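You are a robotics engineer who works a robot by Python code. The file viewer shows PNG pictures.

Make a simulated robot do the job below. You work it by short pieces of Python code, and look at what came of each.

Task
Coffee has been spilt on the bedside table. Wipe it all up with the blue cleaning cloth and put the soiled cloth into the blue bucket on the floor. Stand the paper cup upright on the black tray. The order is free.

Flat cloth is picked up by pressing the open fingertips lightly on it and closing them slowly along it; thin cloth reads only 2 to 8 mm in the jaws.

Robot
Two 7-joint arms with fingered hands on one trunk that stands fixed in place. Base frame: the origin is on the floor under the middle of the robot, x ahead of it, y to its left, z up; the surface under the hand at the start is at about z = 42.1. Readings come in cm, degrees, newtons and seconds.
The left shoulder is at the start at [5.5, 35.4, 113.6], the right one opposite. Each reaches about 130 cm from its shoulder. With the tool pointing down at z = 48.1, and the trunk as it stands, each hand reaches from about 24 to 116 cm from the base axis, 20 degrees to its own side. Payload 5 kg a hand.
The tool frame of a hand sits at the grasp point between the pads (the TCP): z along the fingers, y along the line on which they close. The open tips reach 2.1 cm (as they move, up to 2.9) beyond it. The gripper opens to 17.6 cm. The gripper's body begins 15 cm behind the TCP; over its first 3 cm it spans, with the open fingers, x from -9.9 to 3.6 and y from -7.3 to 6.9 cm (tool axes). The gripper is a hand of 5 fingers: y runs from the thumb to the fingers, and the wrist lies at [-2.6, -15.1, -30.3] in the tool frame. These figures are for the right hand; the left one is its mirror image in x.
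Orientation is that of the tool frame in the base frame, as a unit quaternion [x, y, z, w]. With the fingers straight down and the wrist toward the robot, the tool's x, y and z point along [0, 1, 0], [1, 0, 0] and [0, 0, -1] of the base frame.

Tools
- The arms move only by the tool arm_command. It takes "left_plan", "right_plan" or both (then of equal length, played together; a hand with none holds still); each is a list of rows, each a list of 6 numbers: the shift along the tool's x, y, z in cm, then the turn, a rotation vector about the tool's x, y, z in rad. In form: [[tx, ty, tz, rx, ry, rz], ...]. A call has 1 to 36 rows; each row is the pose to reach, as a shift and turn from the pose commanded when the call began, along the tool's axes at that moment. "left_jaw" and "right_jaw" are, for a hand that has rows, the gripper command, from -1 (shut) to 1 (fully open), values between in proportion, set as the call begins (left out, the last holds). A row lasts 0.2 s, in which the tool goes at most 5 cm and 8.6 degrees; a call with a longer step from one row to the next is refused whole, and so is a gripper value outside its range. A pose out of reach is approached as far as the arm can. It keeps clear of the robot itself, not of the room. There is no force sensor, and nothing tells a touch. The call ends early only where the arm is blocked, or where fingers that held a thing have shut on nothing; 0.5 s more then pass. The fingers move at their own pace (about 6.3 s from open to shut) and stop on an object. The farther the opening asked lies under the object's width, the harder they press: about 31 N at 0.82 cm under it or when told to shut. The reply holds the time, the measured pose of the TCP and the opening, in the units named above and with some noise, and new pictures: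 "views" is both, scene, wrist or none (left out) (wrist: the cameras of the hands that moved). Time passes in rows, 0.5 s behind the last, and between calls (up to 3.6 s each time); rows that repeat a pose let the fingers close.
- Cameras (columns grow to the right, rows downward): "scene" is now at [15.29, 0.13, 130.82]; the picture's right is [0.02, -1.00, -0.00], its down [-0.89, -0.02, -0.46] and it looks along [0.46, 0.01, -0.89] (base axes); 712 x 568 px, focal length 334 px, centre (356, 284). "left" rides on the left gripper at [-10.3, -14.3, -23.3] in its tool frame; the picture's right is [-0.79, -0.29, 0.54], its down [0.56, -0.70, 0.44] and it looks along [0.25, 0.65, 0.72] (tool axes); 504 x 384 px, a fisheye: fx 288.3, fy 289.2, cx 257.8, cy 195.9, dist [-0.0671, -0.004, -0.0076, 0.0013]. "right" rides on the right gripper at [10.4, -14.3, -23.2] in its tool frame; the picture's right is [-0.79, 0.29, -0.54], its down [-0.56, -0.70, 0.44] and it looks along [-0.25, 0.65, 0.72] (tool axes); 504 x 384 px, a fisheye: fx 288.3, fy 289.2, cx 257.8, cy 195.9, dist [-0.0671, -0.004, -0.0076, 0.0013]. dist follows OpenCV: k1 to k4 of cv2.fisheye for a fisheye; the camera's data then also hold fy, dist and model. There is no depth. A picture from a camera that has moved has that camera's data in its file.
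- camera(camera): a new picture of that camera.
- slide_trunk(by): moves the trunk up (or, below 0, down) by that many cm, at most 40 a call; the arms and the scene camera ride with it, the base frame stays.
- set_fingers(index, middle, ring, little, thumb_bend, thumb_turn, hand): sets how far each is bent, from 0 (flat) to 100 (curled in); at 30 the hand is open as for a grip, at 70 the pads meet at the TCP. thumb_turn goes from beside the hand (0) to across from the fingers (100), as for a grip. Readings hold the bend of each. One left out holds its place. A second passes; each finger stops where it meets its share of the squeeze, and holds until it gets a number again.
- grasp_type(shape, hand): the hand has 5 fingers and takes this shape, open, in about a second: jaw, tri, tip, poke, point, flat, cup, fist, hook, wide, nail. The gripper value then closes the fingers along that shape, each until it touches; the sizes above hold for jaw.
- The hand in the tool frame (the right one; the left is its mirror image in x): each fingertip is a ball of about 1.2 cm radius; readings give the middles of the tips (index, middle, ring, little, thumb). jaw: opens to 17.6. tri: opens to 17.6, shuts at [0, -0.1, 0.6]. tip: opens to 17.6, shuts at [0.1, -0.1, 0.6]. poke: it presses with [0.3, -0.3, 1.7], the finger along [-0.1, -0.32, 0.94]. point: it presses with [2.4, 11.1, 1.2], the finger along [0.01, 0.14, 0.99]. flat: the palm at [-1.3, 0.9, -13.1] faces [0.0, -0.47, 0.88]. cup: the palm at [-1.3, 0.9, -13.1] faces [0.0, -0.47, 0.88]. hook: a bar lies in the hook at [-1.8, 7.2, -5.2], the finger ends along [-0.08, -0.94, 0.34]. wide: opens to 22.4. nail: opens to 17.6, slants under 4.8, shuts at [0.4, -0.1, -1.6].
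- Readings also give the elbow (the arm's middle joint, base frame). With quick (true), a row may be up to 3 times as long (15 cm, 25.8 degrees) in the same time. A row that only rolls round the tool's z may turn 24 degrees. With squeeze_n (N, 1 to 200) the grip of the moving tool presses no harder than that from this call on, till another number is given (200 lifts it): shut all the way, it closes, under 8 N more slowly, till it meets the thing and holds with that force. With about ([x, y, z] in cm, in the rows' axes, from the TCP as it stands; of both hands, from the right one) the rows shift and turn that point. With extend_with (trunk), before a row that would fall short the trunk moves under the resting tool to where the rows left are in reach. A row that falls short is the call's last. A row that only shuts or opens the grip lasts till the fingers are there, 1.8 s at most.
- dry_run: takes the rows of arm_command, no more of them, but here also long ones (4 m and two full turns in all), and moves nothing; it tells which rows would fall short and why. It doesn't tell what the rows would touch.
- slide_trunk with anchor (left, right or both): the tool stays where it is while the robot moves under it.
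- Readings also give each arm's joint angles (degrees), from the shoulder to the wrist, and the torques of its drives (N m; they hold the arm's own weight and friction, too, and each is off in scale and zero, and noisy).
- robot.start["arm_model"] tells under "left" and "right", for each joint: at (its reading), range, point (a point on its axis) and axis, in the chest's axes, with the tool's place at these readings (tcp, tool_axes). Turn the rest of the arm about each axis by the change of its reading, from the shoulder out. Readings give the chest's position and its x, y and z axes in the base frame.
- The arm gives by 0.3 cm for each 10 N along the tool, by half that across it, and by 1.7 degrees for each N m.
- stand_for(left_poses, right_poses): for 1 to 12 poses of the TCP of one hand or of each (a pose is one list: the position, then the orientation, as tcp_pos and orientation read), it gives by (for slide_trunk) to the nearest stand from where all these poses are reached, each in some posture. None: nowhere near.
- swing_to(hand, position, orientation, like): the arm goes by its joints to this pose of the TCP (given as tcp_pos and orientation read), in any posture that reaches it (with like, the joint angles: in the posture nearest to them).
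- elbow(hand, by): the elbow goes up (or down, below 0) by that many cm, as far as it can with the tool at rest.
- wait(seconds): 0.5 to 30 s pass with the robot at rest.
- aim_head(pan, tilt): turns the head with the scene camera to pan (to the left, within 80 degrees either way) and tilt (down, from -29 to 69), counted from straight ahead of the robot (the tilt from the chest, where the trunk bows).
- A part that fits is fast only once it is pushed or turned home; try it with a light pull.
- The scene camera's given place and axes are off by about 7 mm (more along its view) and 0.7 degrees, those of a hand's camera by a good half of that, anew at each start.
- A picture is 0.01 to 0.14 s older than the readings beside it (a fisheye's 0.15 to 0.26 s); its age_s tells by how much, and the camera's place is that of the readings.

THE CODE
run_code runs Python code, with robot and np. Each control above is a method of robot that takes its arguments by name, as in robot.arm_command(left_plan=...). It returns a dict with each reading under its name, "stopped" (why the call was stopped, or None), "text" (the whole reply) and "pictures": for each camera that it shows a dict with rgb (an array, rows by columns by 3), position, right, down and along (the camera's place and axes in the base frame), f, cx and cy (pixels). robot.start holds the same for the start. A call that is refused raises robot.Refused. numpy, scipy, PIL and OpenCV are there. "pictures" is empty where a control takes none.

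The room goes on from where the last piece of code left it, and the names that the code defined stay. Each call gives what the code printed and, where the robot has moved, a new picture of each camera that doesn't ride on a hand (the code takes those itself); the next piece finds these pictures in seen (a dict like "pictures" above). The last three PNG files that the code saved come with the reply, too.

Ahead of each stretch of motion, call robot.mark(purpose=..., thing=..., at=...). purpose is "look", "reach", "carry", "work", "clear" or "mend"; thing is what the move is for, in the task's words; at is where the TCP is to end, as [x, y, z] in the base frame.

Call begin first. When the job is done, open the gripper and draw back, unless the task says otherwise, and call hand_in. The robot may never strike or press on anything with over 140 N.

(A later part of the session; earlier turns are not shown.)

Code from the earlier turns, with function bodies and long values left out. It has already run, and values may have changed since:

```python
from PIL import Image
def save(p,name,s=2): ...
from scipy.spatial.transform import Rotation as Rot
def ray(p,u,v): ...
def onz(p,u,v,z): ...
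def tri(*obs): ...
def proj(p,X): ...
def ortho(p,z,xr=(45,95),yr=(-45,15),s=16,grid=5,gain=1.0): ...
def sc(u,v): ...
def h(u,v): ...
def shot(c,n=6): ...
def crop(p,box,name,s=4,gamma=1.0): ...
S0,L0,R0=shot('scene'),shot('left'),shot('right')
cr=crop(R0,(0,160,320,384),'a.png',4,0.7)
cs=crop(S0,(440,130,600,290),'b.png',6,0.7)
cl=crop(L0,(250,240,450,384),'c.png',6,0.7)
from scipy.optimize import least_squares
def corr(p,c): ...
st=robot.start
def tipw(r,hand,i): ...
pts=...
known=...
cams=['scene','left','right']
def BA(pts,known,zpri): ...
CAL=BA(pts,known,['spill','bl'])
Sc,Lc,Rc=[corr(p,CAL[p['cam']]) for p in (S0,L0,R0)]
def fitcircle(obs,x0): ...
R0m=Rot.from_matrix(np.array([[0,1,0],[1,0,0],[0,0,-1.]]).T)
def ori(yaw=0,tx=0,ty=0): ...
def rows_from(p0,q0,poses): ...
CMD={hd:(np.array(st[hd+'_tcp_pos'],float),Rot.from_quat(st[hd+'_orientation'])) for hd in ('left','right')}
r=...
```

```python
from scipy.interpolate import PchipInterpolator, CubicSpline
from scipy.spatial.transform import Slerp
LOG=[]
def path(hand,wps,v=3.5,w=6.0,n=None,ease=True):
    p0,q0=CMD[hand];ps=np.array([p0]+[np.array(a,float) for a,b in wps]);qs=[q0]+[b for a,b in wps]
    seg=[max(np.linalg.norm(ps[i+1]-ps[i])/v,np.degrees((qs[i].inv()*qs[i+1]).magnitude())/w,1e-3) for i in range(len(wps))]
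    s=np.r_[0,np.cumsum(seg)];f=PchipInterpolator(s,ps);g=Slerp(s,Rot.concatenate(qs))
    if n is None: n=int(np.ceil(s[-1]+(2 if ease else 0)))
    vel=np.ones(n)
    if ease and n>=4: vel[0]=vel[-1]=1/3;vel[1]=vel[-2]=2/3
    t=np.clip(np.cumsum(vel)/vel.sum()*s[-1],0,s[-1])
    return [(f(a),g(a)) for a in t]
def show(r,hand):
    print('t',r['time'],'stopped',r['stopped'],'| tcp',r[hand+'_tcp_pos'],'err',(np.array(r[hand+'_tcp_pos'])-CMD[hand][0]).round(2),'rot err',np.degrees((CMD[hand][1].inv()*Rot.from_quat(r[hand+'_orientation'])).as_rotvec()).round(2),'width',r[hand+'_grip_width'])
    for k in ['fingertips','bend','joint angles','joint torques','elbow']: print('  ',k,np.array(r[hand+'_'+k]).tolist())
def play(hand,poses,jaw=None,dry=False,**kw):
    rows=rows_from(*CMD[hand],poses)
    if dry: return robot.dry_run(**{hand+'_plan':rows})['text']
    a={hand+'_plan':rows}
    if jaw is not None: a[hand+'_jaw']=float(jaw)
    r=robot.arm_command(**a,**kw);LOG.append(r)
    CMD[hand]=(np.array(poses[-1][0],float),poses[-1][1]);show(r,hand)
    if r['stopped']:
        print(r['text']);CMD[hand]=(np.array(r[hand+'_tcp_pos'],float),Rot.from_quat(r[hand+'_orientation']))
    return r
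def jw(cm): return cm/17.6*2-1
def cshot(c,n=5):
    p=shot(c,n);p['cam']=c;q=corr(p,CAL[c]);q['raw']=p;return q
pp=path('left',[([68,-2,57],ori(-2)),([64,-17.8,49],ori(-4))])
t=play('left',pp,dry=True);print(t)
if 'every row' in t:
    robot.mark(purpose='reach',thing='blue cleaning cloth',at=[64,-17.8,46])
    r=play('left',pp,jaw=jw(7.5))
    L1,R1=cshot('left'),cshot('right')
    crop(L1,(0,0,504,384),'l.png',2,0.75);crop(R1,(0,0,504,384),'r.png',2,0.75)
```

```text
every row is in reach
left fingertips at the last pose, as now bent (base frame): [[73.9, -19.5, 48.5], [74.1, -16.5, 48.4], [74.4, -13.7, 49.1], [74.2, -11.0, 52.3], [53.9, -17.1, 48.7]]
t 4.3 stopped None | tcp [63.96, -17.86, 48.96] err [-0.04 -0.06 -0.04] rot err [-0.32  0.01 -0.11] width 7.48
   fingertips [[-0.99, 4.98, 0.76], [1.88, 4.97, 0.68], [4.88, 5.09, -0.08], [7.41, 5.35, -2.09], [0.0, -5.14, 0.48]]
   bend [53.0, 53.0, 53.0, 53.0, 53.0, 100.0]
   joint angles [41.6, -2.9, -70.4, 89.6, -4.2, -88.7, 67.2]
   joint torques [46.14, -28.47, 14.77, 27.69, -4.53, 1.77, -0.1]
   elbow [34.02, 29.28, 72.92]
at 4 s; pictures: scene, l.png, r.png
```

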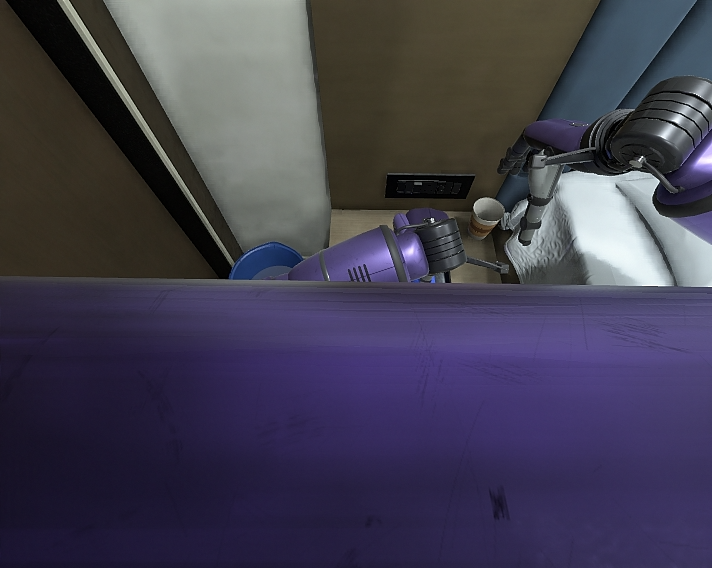

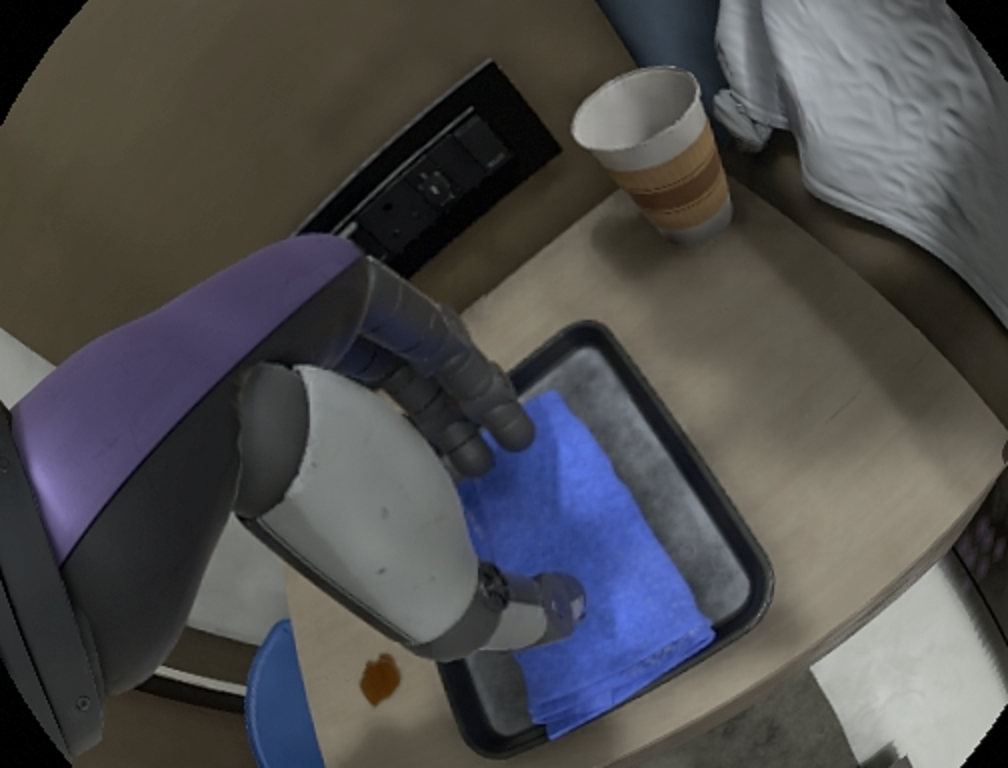

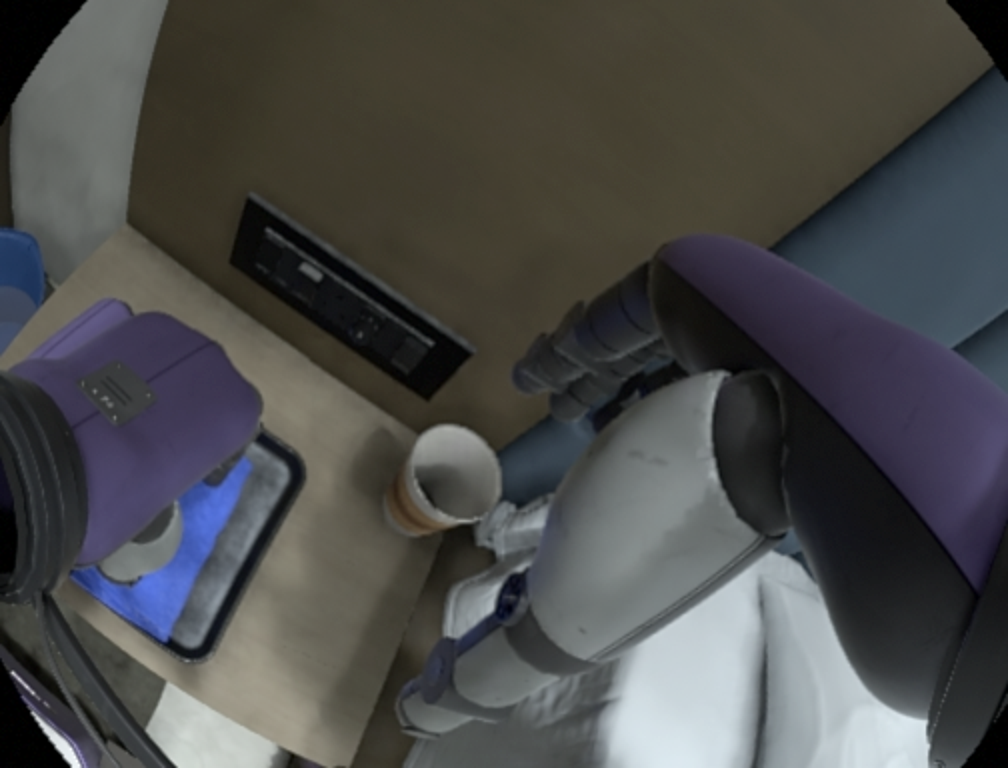

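```python
def brown(p,box):
    u0,v0,u1,v1=box;a=p['rgb'][v0:v1,u0:u1].astype(float)
    m=(a[...,2]<0.5*a[...,0])&(a[...,0]>35);v,u=np.nonzero(m);return u.mean()+u0,v.mean()+v0
l1=L1['raw']
pts['spill']=[(S0,*brown(S0,(345,266,370,281))),(L0,*brown(L0,(440,265,470,300))),(R0,*brown(R0,(5,195,32,225))),(l1,*brown(l1,(175,320,205,358)))]
pts['pbr'].append((l1,*h(563,150)));pts['ptr'].append((l1,*h(492,60)))
pts['c2'].append((l1,*h(556,390)))
pts['c4']=[(l1,*h(715,637)),(R0,*cr(336,647))]
pts['c5']=[(l1,*h(550,740)),(R0,*cr(141,517))]
pts['scr']=[(l1,*h(848,404)),(R0,*cr(632,680))]
pts['notch']=[(l1,*h(486,295)),(R0,*cr(616,76))]
known.append((tipw(r,'left',0),l1,h(515,431),2));known.append((tipw(r,'left',1),l1,h(474,458),2))
CAL=BA(pts,known,['spill','bl','notch']);print({k:v.round(2) for k,v in CAL.items()})
Sc,Lc,Rc,L1c=[corr(p,CAL[p['cam']]) for p in (S0,L0,R0,l1)]
print('cup rim',fitcircle([(Rc,*cr(*a)) for a in [(890,208),(955,232),(1001,320),(975,385),(920,403),(860,372),(823,300),(835,238)]]+[(Sc,*cs(*a)) for a in [(270,403),(345,425),(391,488),(360,538),(300,553),(230,524),(198,465),(220,418)]]+[(L1c,*h(*a)) for a in [(571,128),(590,93),(630,71),(670,66),(700,88),(680,124),(640,146),(597,151)]],[79,-37,53,4.4]))
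Image.fromarray(np.hstack([ortho(p,42.6,(50,82),(-30,4),14,5,1.5) for p in (Lc,Rc,L1c)])).save('a.png')
print('bed',tri((Sc,*cs(390,600)),(Rc,*cr(955,452)),(L1c,*h(750,150))),tri((Sc,*cs(392,690)),(Rc,*cr(895,545)),(L1c,*h(808,188))),tri((Sc,*cs(405,492)),(Rc,*cr(1010,362)),(L1c,*h(720,92))))
# headboard edge: vertical line seen from two places
def vline(obs):
    A=[];b=[]
    for p,u,v in obs:
        o,d=ray(p,u,v);n=np.array([-d[1],d[0]]);n/=np.linalg.norm(n);A.append(n);b.append(n@o[:2])
    return np.linalg.lstsq(np.array(A),np.array(b),rcond=None)[0].round(1)
print('headboard edge',vline([(Sc,*cs(345,390)),(Rc,*cr(1030,240)),(L1c,*h(625,45)),(Lc,*h(1000,130))]))
```

```text
cost 18.153177403013462 table z 41.975777450089055 0.2271941775428517
spill [63.06  0.75 41.99]
bl [88.27  9.53 41.96]
c1 [72.39 -9.99 43.37]
c2 [ 73.61 -21.44  43.58]
c3 [ 73.89 -14.07  44.04]
pbl [87.68 -7.5  48.87]
ptl [87.88 -7.49 58.71]
pbr [ 87.63 -32.85  48.98]
ptr [ 87.68 -32.75  58.73]
spout [85.61 32.01 26.6 ]
c4 [ 54.07 -22.44  44.48]
c5 [ 53.32 -12.14  44.73]
scr [ 60.41 -35.19  42.62]
notch [ 88.45 -19.99  41.97]
{'scene': array([-0.02,  0.17,  0.57, -0.65,  0.05,  0.16]), 'left': array([ 0.03,  0.11,  0.02, -0.11,  0.21,  0.18]), 'right': array([ 0.51, -0.28,  0.34,  0.07,  0.35,  0.43])}
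cup rim (array([ 79.59, -37.22,  53.47,   4.58]), array([-0.03, -0.07, -0.08, -0.06,  0.03, -0.11, -0.19, -0.1 ,  0.01,
       -0.13,  0.06, -0.08,  0.07, -0.  , -0.02,  0.1 , -0.04,  0.22,
        0.11, -0.03,  0.01,  0.16,  0.18,  0.02]))
bed (array([ 78.32, -44.31,  45.47]), [0.48, 0.42, 0.9]) (array([ 72.22, -43.51,  45.58]), [0.36, 0.11, 0.27]) (array([ 83.2 , -45.3 ,  47.85]), [0.24, 0.38, 0.19])
headboard edge [ 88.5 -42.5]
at 4 s; pictures: a.png
```

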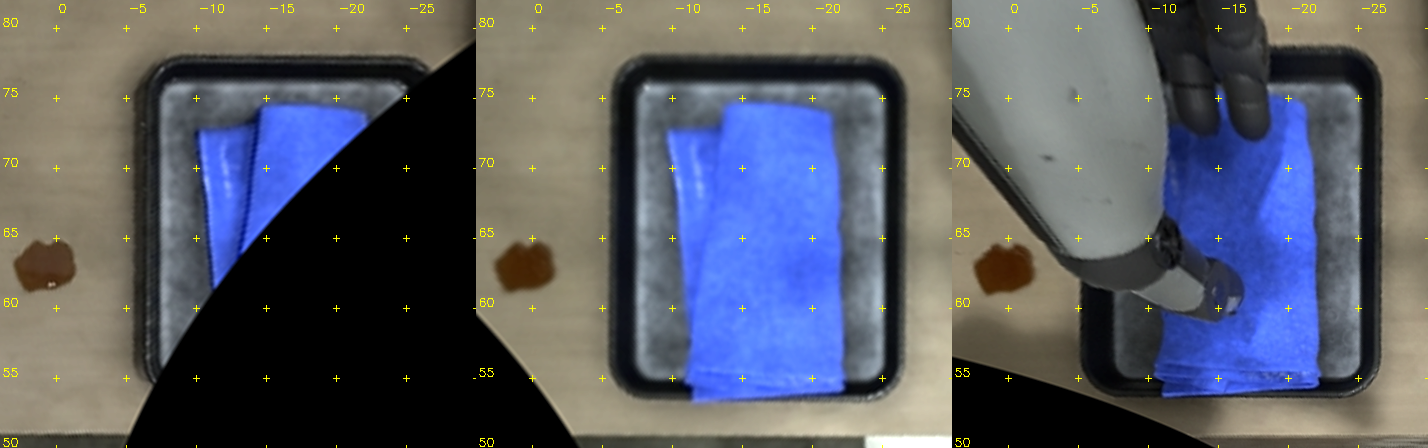

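```python
AM=robot.start['arm_model']
def fk(hand,q,r):
    m=AM[hand];Rc_=Rot.identity();t=np.zeros(3);P_=[];A_=[]
    for i in range(7):
        p=Rc_.apply(m['point'][i])+t;a=Rc_.apply(m['axis'][i]);P_.append(p);A_.append(a)
        Ri=Rot.from_rotvec(a*np.radians(q[i]-m['at'][i]));t=Ri.apply(t-p)+p;Rc_=Ri*Rc_
    C=np.array(r['chest axes']).T;c=np.array(r['chest position'])
    return np.array(P_)@C.T+c,np.array(A_)@C.T,C@(Rc_.apply(m['tcp'])+t)+c
def force(hand,r,r0):
    P_,A_,T=fk(hand,r[hand+'_joint angles'],r);J=np.cross(A_,(T-P_)/100)
    d=np.array(r[hand+'_joint torques'])-np.array(r0[hand+'_joint torques'])
    return -np.linalg.lstsq(J,d,rcond=None)[0].round(1)
rfree=r
robot.mark(purpose='reach',thing='blue cleaning cloth',at=[64,-17.8,45.2])
r=play('left',path('left',[([64,-17.8,45.2],ori(-4))],v=0.9))
print(force('left',r,rfree))
L2=cshot('left');crop(L2,(150,130,420,384),'l.png',4,0.75)
```

```text
t 6.0 stopped None | tcp [64.0, -17.75, 45.42] err [0.   0.05 0.22] rot err [-0.24  0.09 -0.11] width 7.48
   fingertips [[-0.99, 4.98, 0.76], [1.88, 4.97, 0.68], [4.88, 5.09, -0.08], [7.41, 5.35, -2.09], [0.0, -5.14, 0.48]]
   bend [53.0, 53.0, 53.0, 53.0, 53.0, 100.0]
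   joint angles [45.5, -1.4, -77.3, 86.2, -0.1, -85.3, 74.1]
   joint torques [44.91, -26.57, 18.5, 24.19, -4.73, 1.12, 0.09]
   elbow [36.65, 30.88, 74.84]
[-4.8  1.1  4.9]
at 6 s; pictures: scene, l.png
```

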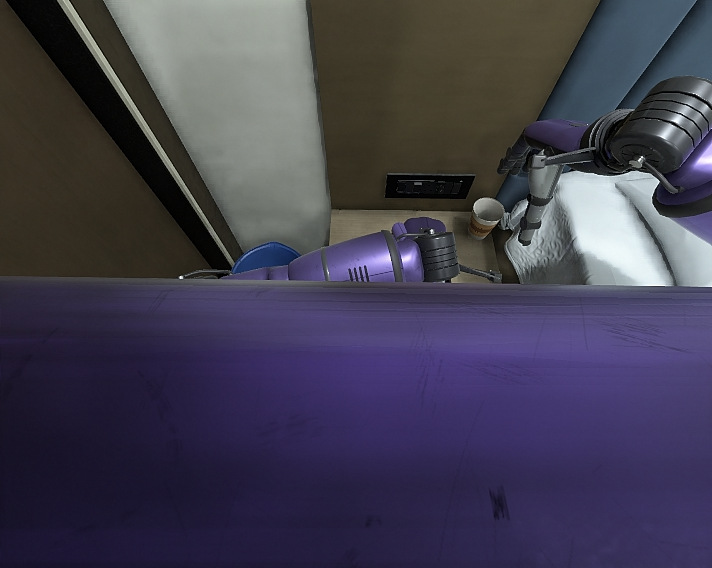

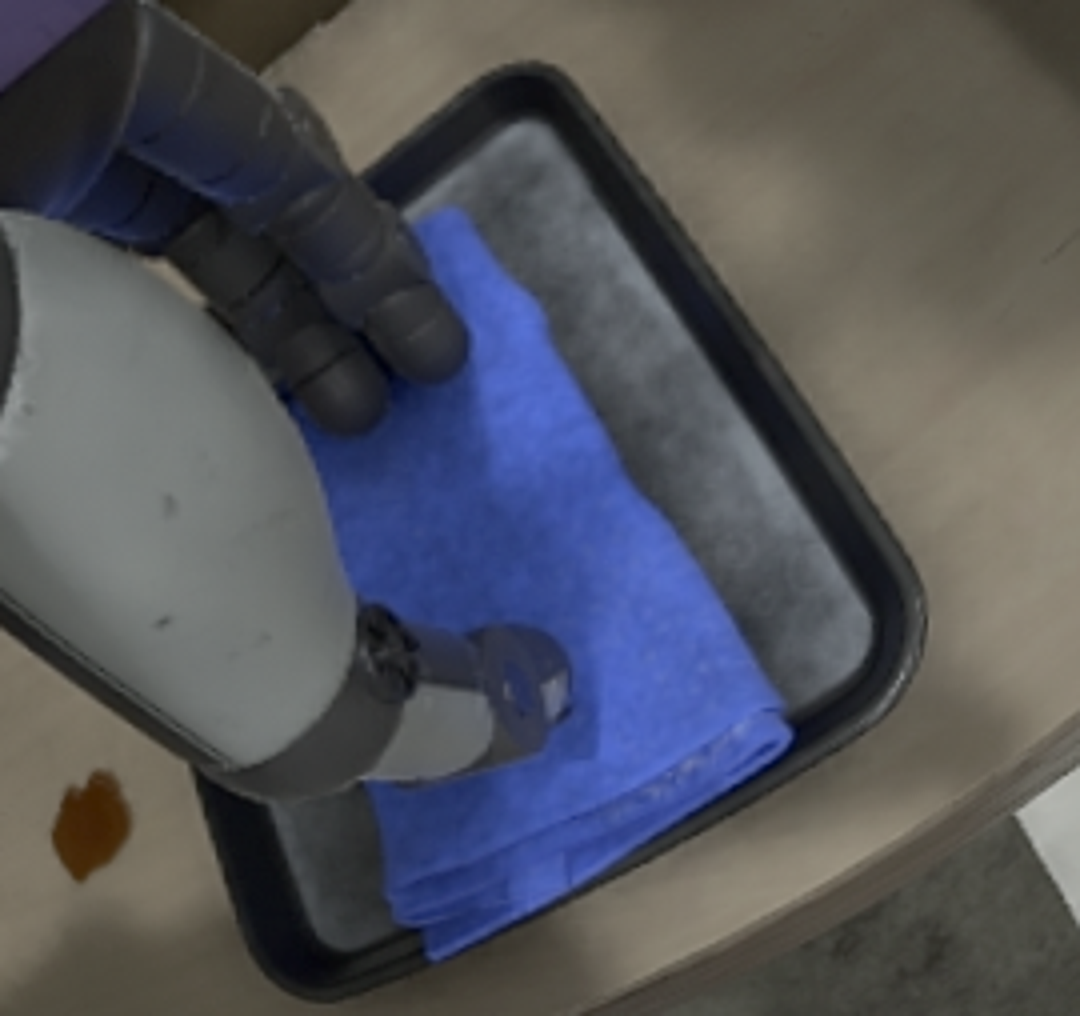

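```python
robot.mark(purpose='reach',thing='blue cleaning cloth',at=[64,-17.8,45.15])
r=play('left',path('left',[([64,-17.8,45.15],ori(-4))],n=3,ease=False),jaw=-1)
print(force('left',r,rfree));print(r['text'][:300])
L2=cshot('left');crop(L2,(150,130,420,384),'l.png',4,0.75)
R2=cshot('right');crop(R2,(0,130,270,384),'r.png',3,0.75)
```

```text
t 10.1 stopped None | tcp [64.03, -17.8, 45.43] err [0.03 0.   0.28] rot err [-0.4   0.1  -0.11] width 0.29
   fingertips [[-1.04, 1.26, 0.72], [2.02, 1.1, 0.76], [4.76, 0.57, 0.09], [7.4, 0.9, -2.15], [-0.1, -2.22, 0.51]]
   bend [69.0, 70.0, 71.0, 71.0, 66.0, 100.0]
   joint angles [45.5, -1.4, -77.3, 86.2, -0.2, -85.2, 74.1]
   joint torques [45.17, -26.45, 17.45, 25.15, -4.08, 1.09, -0.12]
   elbow [36.65, 30.88, 74.84]
[-2.7 -0.4  3. ]
time: 10.1
left_tcp_pos: [64.03, -17.8, 45.43]
left_orientation: [0.731, 0.683, 0.003, 0.002]
left_grip_width: 0.29
left_shape: jaw
left_bend: [69.0, 70.0, 71.0, 71.0, 66.0, 100.0]
left_fingertips: [[-1.04, 1.26, 0.72], [2.02, 1.1, 0.76], [4.76, 0.57, 0.09], [7.4, 0.9, -2.15], [-0.1, -2.22, 0.51]]
l
at 13 s; pictures: scene, l.png, r.png
```

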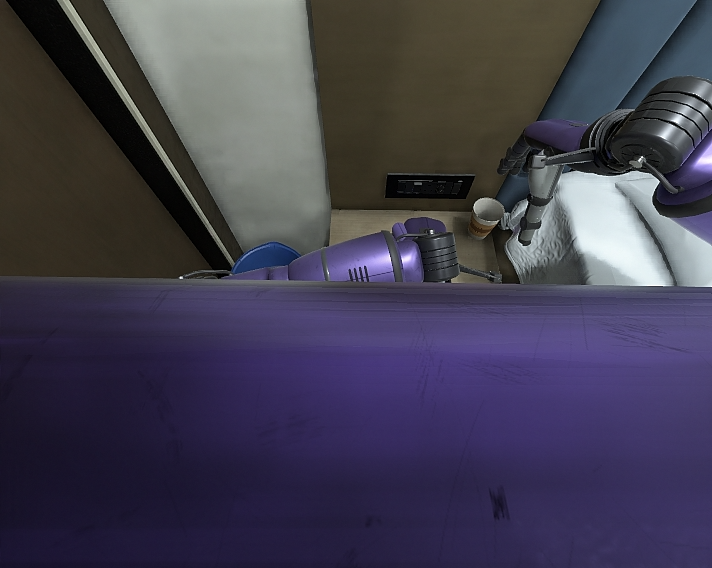

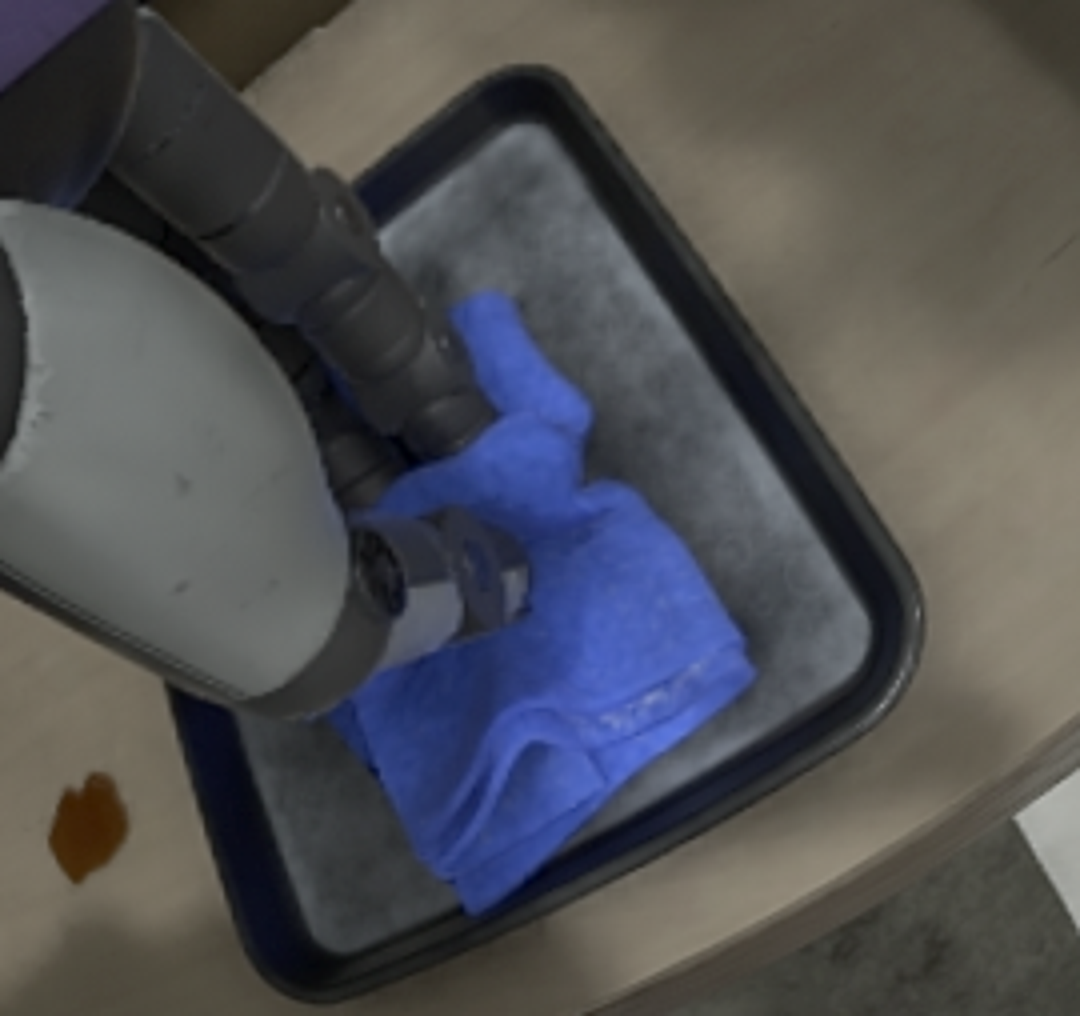

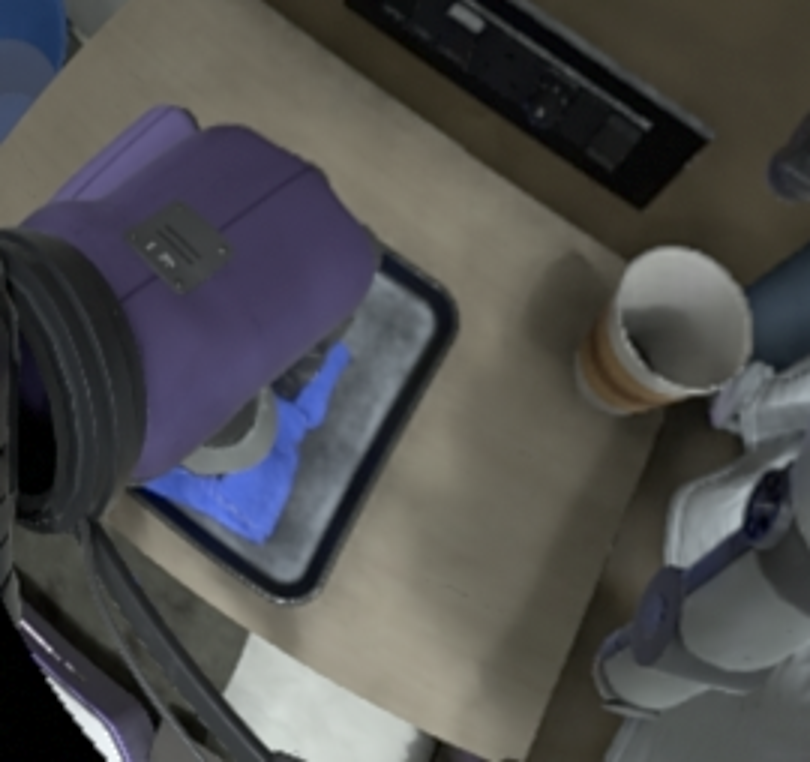

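```python
robot.mark(purpose='carry',thing='blue cleaning cloth',at=[74,0.3,54])
r=play('left',path('left',[([64.3,-16.5,51],ori(-4)),([68,-9,55.5],ori(-2)),([74,0.3,54],ori(0))],v=2.2))
L2=cshot('left');crop(L2,(0,0,504,384),'l.png',2,0.75)
R2=cshot('right');crop(R2,(0,80,270,384),'r.png',3,0.75)
S2=cshot('scene');crop(S2,(300,170,460,290),'s.png',6,0.75)
```

```text
t 16.6 stopped None | tcp [73.89, 0.47, 54.26] err [-0.11  0.17  0.26] rot err [0.16 0.16 0.16] width 0.18
   fingertips [[-0.99, 1.35, 0.75], [2.02, 1.1, 0.76], [4.76, 0.57, 0.09], [7.4, 0.9, -2.15], [-0.04, -2.23, 0.52]]
   bend [69.0, 70.0, 71.0, 71.0, 67.0, 100.0]
   joint angles [50.1, 14.8, -66.7, 99.7, 9.9, -87.8, 66.8]
   joint torques [56.33, -11.85, 21.75, 22.62, -4.53, 1.74, -0.27]
   elbow [39.49, 45.02, 78.25]
at 17 s; pictures: scene, l.png, r.png, s.png
```

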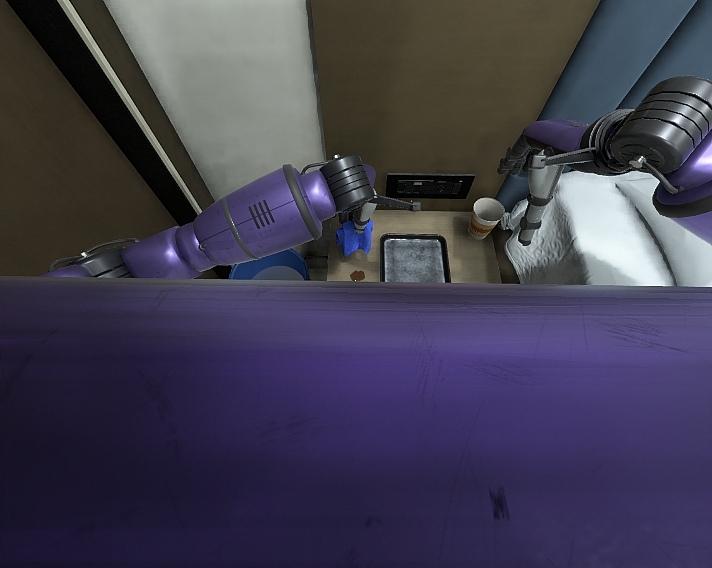

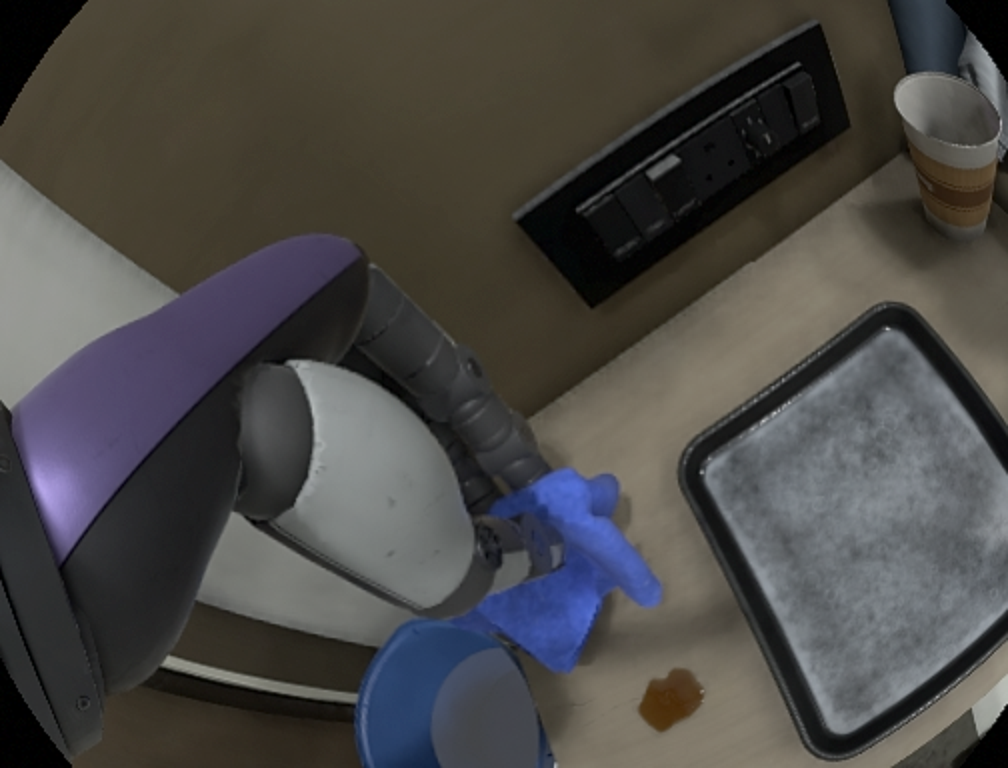

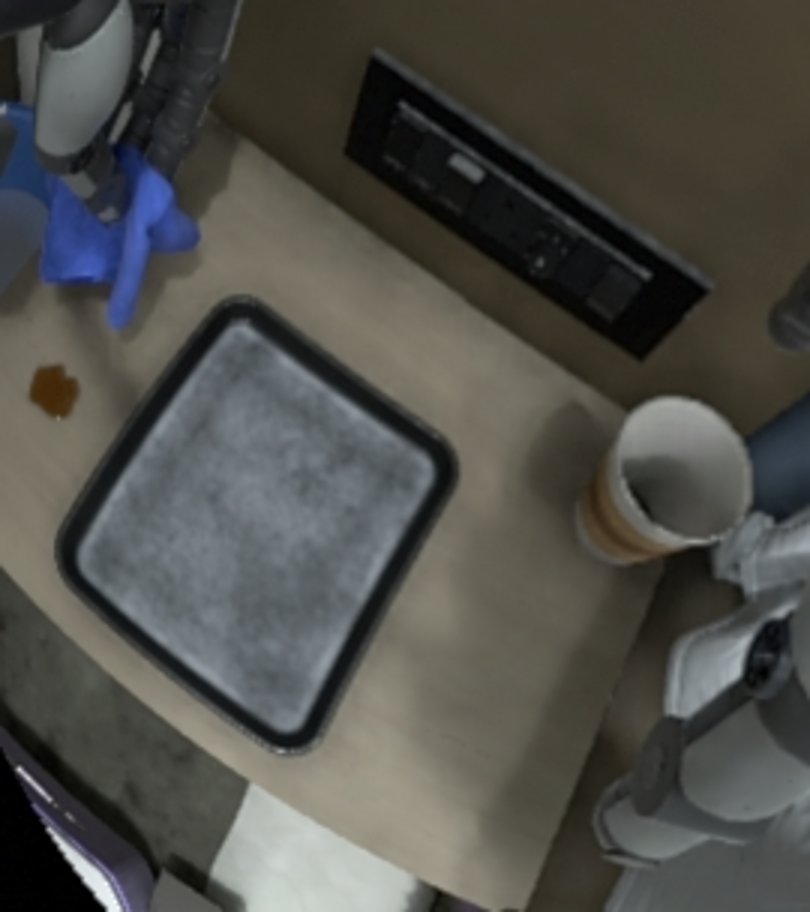

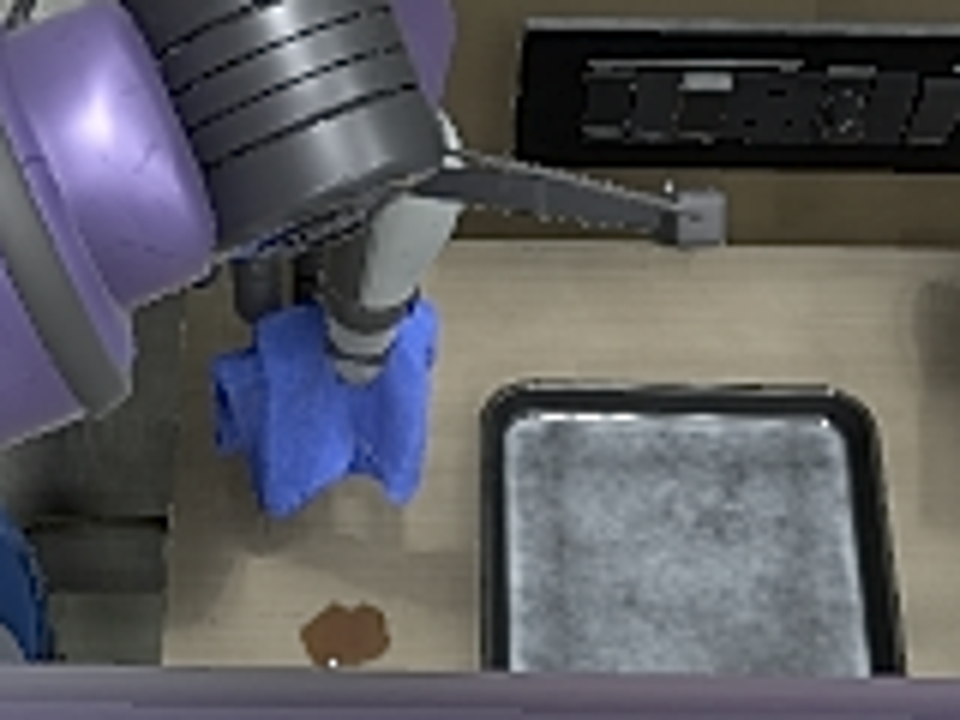

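```python
fr=lambda u,v:((u+.5)/3-.5,80+(v+.5)/3-.5);fs=lambda u,v:(300+(u+.5)/6-.5,170+(v+.5)/6-.5)
print(tri((L2,*h(652,600)),(R2,*fr(118,322)),(S2,*fs(402,500))))
print(tri((L2,*h(567,668)),(R2,*fr(45,277)),(S2,*fs(277,515))))
print(tri((L2,*h(612,482)),(R2,*fr(195,238))))
print(tri((L2,*h(570,470)),(R2,*fr(172,188)),(S2,*fs(432,305))))
print(tri((L2,*h(603,595)),(R2,*fr(108,281)),(S2,*fs(360,472))))
```

```text
(array([68.8 , -1.9 , 45.86]), [0.19, 0.11, 0.12])
(array([66.97,  4.15, 47.31]), [0.04, 0.08, 0.11])
(array([76.72, -2.68, 46.51]), [0.02, 0.02])
(array([73.93, -3.08, 54.87]), [0.08, 0.2, 0.13])
(array([70.13,  0.32, 46.68]), [0.35, 0.1, 0.35])
at 17 s; pictures: none, as the robot has not moved
```

```python
robot.mark(purpose='work',thing='spilt coffee',at=[70,0.3,44.8])
rfree=r
r=play('left',path('left',[([72,0.3,50],ori(0)),([70,0.3,44.8],ori(0))],v=1.3))
print(force('left',r,rfree))
def look3():
    global L2,R2,S2
    L2=cshot('left');crop(L2,(170,160,450,384),'l.png',4,0.75)
    R2=cshot('right');crop(R2,(0,110,160,300),'r.png',4,0.75)
    S2=cshot('scene');crop(S2,(300,170,460,290),'s.png',6,0.75)
look3()
```

```text
t 19.4 stopped None | tcp [70.11, 0.28, 45.56] err [ 0.11 -0.02  0.76] rot err [-0.16  0.16 -0.16] width 0.22
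   fingertips [[-0.99, 1.35, 0.75], [2.02, 1.1, 0.76], [4.76, 0.57, 0.09], [7.4, 0.9, -2.15], [-0.11, -2.13, 0.47]]
   bend [69.0, 70.0, 71.0, 71.0, 67.0, 100.0]
   joint angles [44.4, 15.3, -70.2, 97.1, 3.6, -82.4, 70.3]
   joint torques [42.68, -11.85, 15.53, 20.27, -2.63, 0.93, -0.17]
   elbow [35.61, 45.26, 74.85]
[ 7.2  1.6 11.3]
at 20 s; pictures: scene, l.png, r.png, s.png
```

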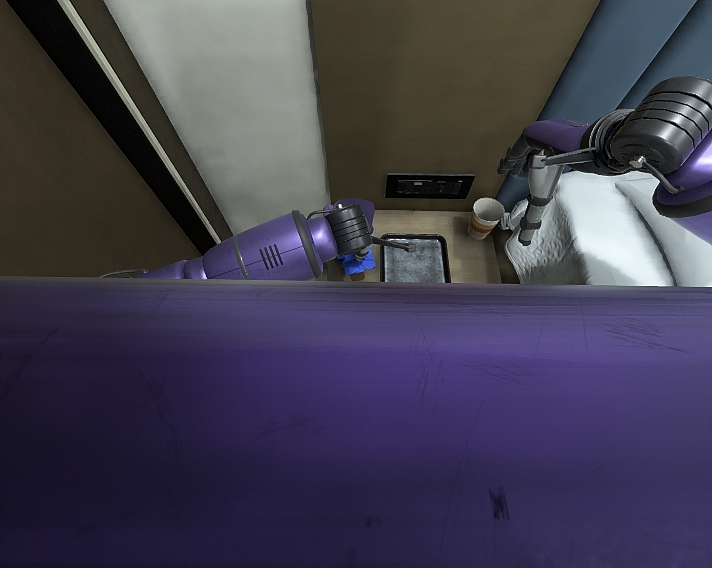

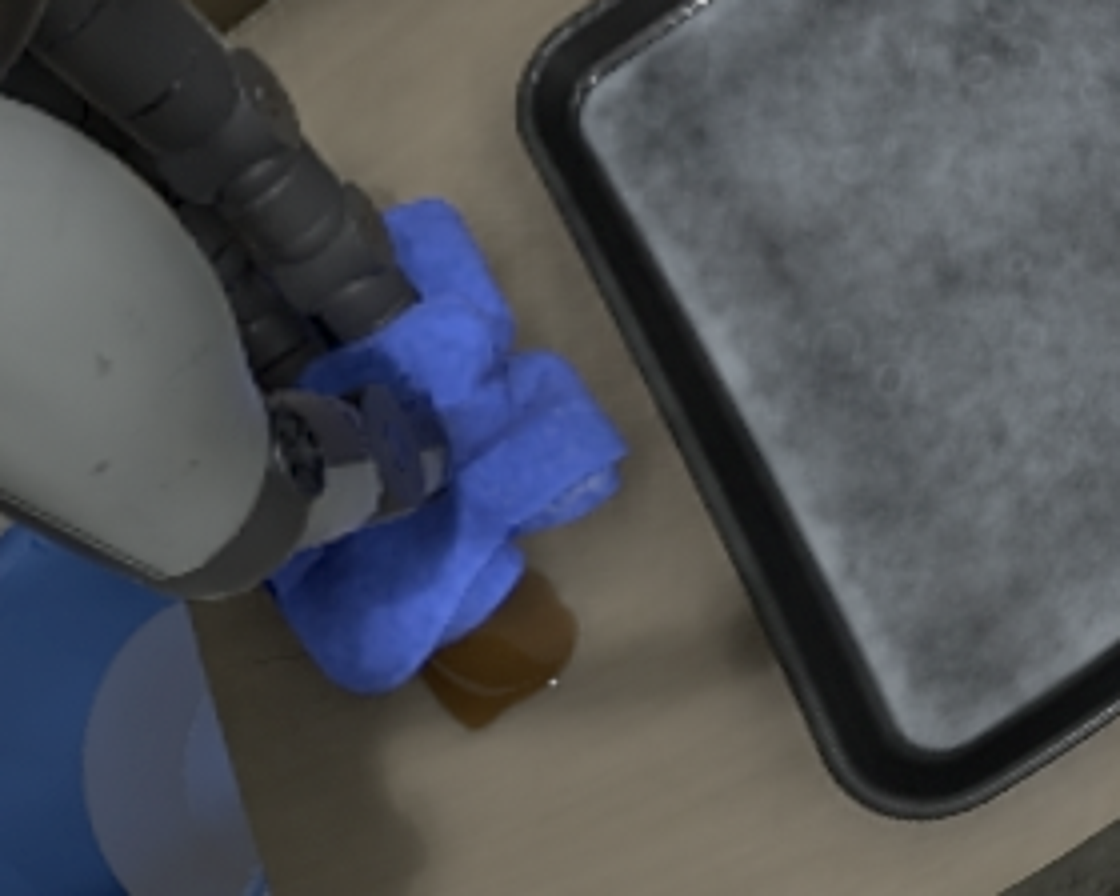

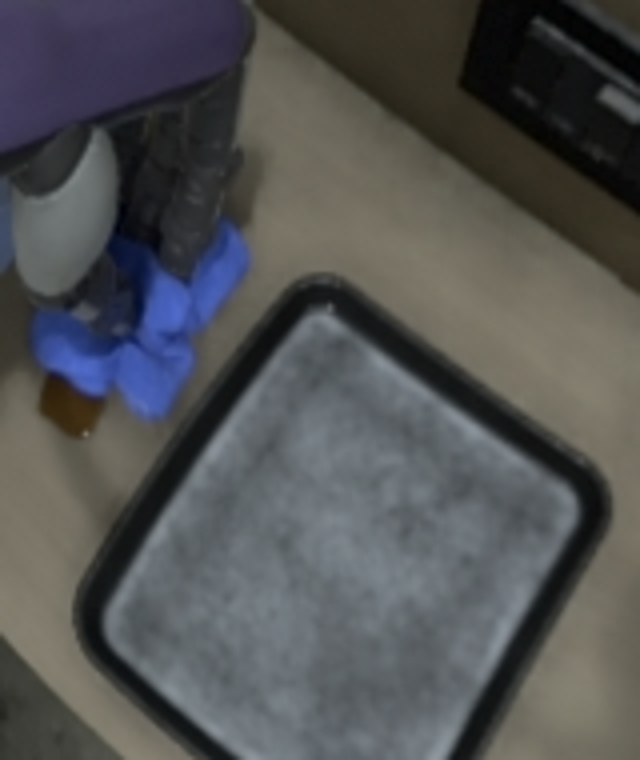

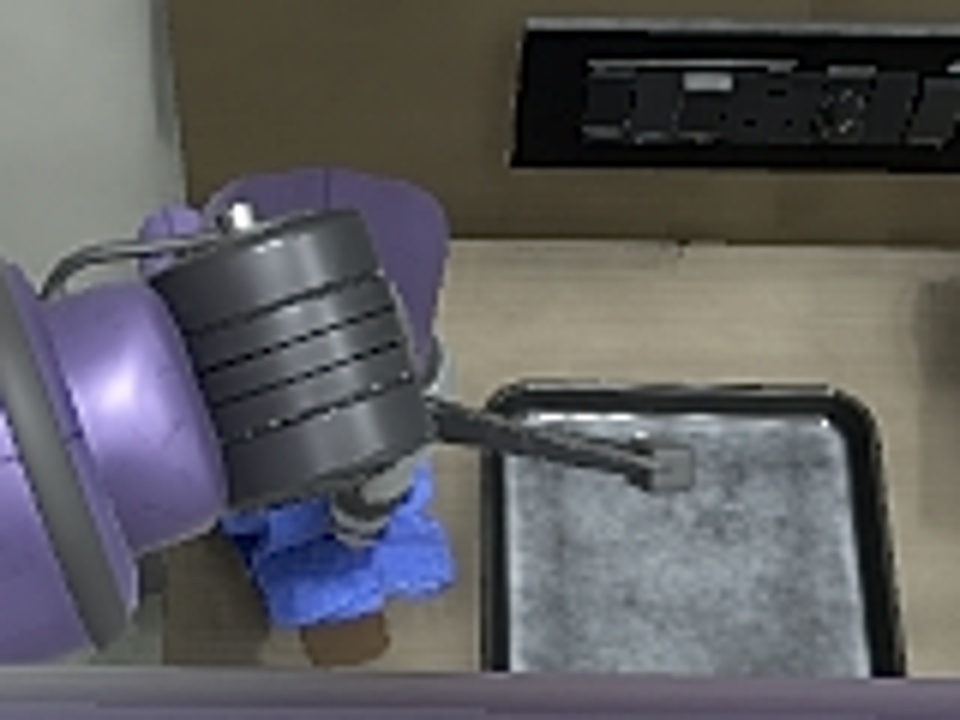

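```python
robot.mark(purpose='work',thing='spilt coffee',at=[58,0.3,45.15])
r=play('left',path('left',[([69,0.3,45.15],ori(0)),([58,0.3,45.15],ori(0))],v=0.65))
print(force('left',r,rfree))
look3()
```

```text
t 24.0 stopped None | tcp [58.05, 0.32, 45.42] err [0.05 0.02 0.27] rot err [-0.4  -0.08 -0.08] width 0.22
   fingertips [[-0.99, 1.35, 0.75], [2.02, 1.1, 0.76], [4.76, 0.57, 0.09], [7.4, 0.9, -2.15], [-0.11, -2.13, 0.47]]
   bend [69.0, 70.0, 71.0, 71.0, 67.0, 100.0]
   joint angles [38.0, 18.1, -74.8, 109.8, -3.2, -90.3, 75.6]
   joint torques [35.35, -11.94, 14.88, 23.11, -2.98, 0.3, -0.24]
   elbow [30.55, 47.32, 72.1]
[18.1 -1.6  7.3]
at 24 s; pictures: scene, l.png, r.png, s.png
```

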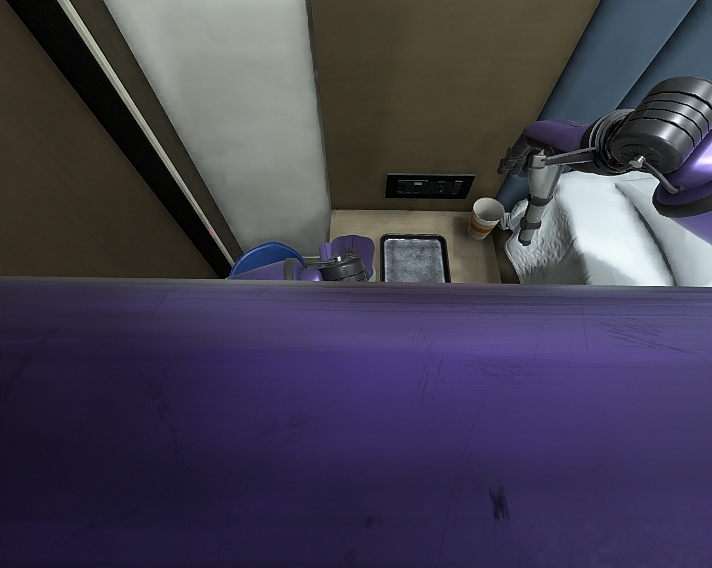

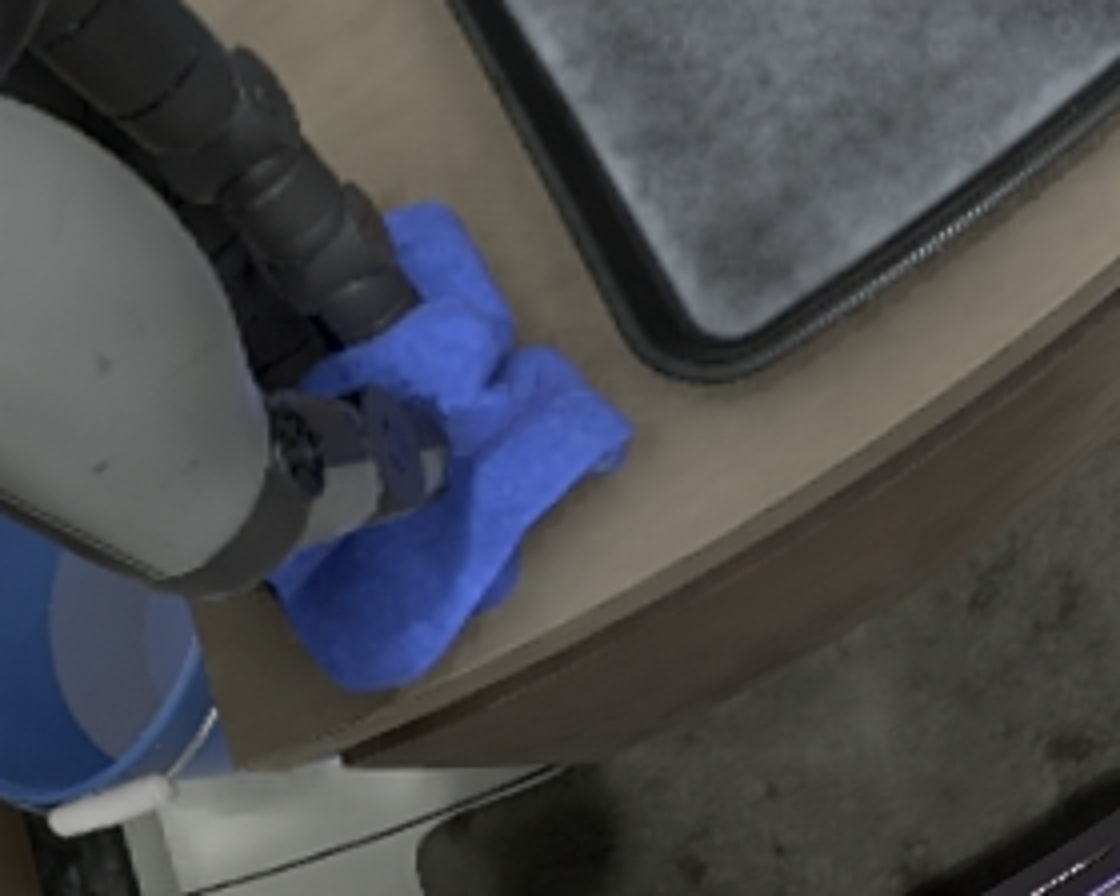

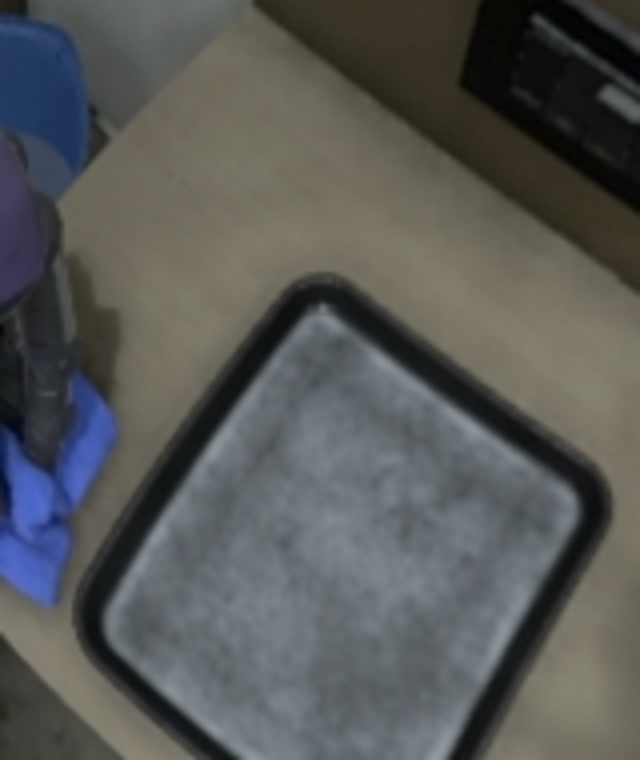

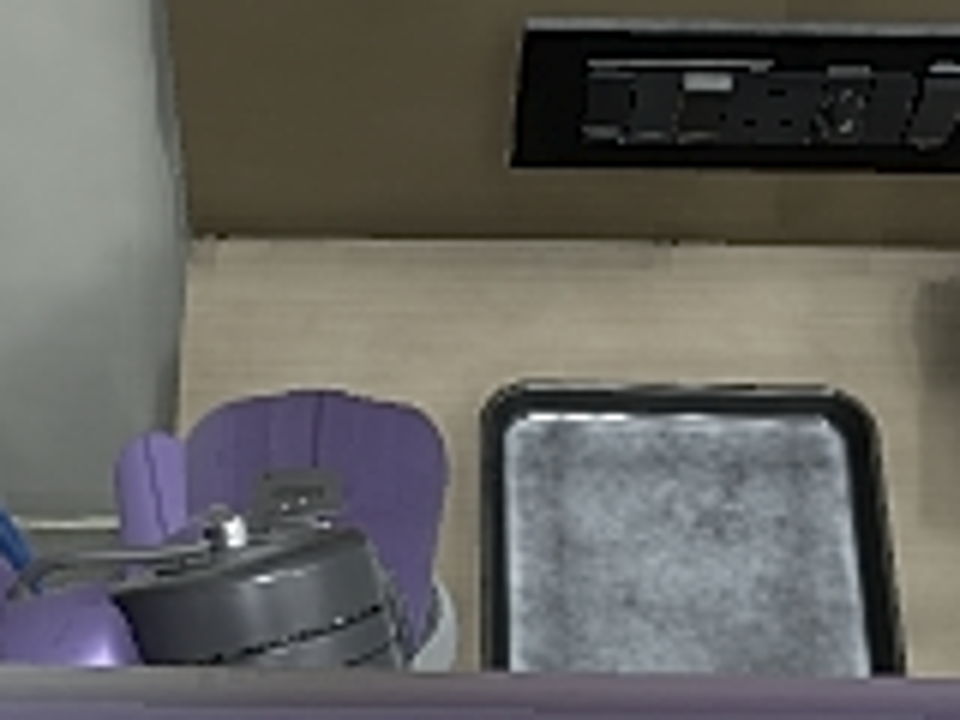

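```python
robot.mark(purpose='work',thing='spilt coffee',at=[73,0.3,45.15])
r=play('left',path('left',[([73,0.3,45.15],ori(0))],v=0.7))
look3()
```

```text
t 29.1 stopped None | tcp [72.86, 0.24, 45.45] err [-0.14 -0.06  0.3 ] rot err [ 0.24  0.08 -0.16] width 0.21
   fingertips [[-0.99, 1.35, 0.75], [2.02, 1.1, 0.76], [4.76, 0.57, 0.09], [7.4, 0.9, -2.15], [0.02, -2.21, 0.55]]
   bend [69.0, 70.0, 71.0, 71.0, 67.0, 100.0]
   joint angles [46.0, 14.5, -69.3, 93.6, 5.5, -80.4, 69.0]
   joint torques [50.68, -10.43, 20.72, 22.27, -4.47, 1.63, 0.17]
   elbow [36.83, 44.51, 75.76]
at 29 s; pictures: scene, l.png, r.png, s.png
```

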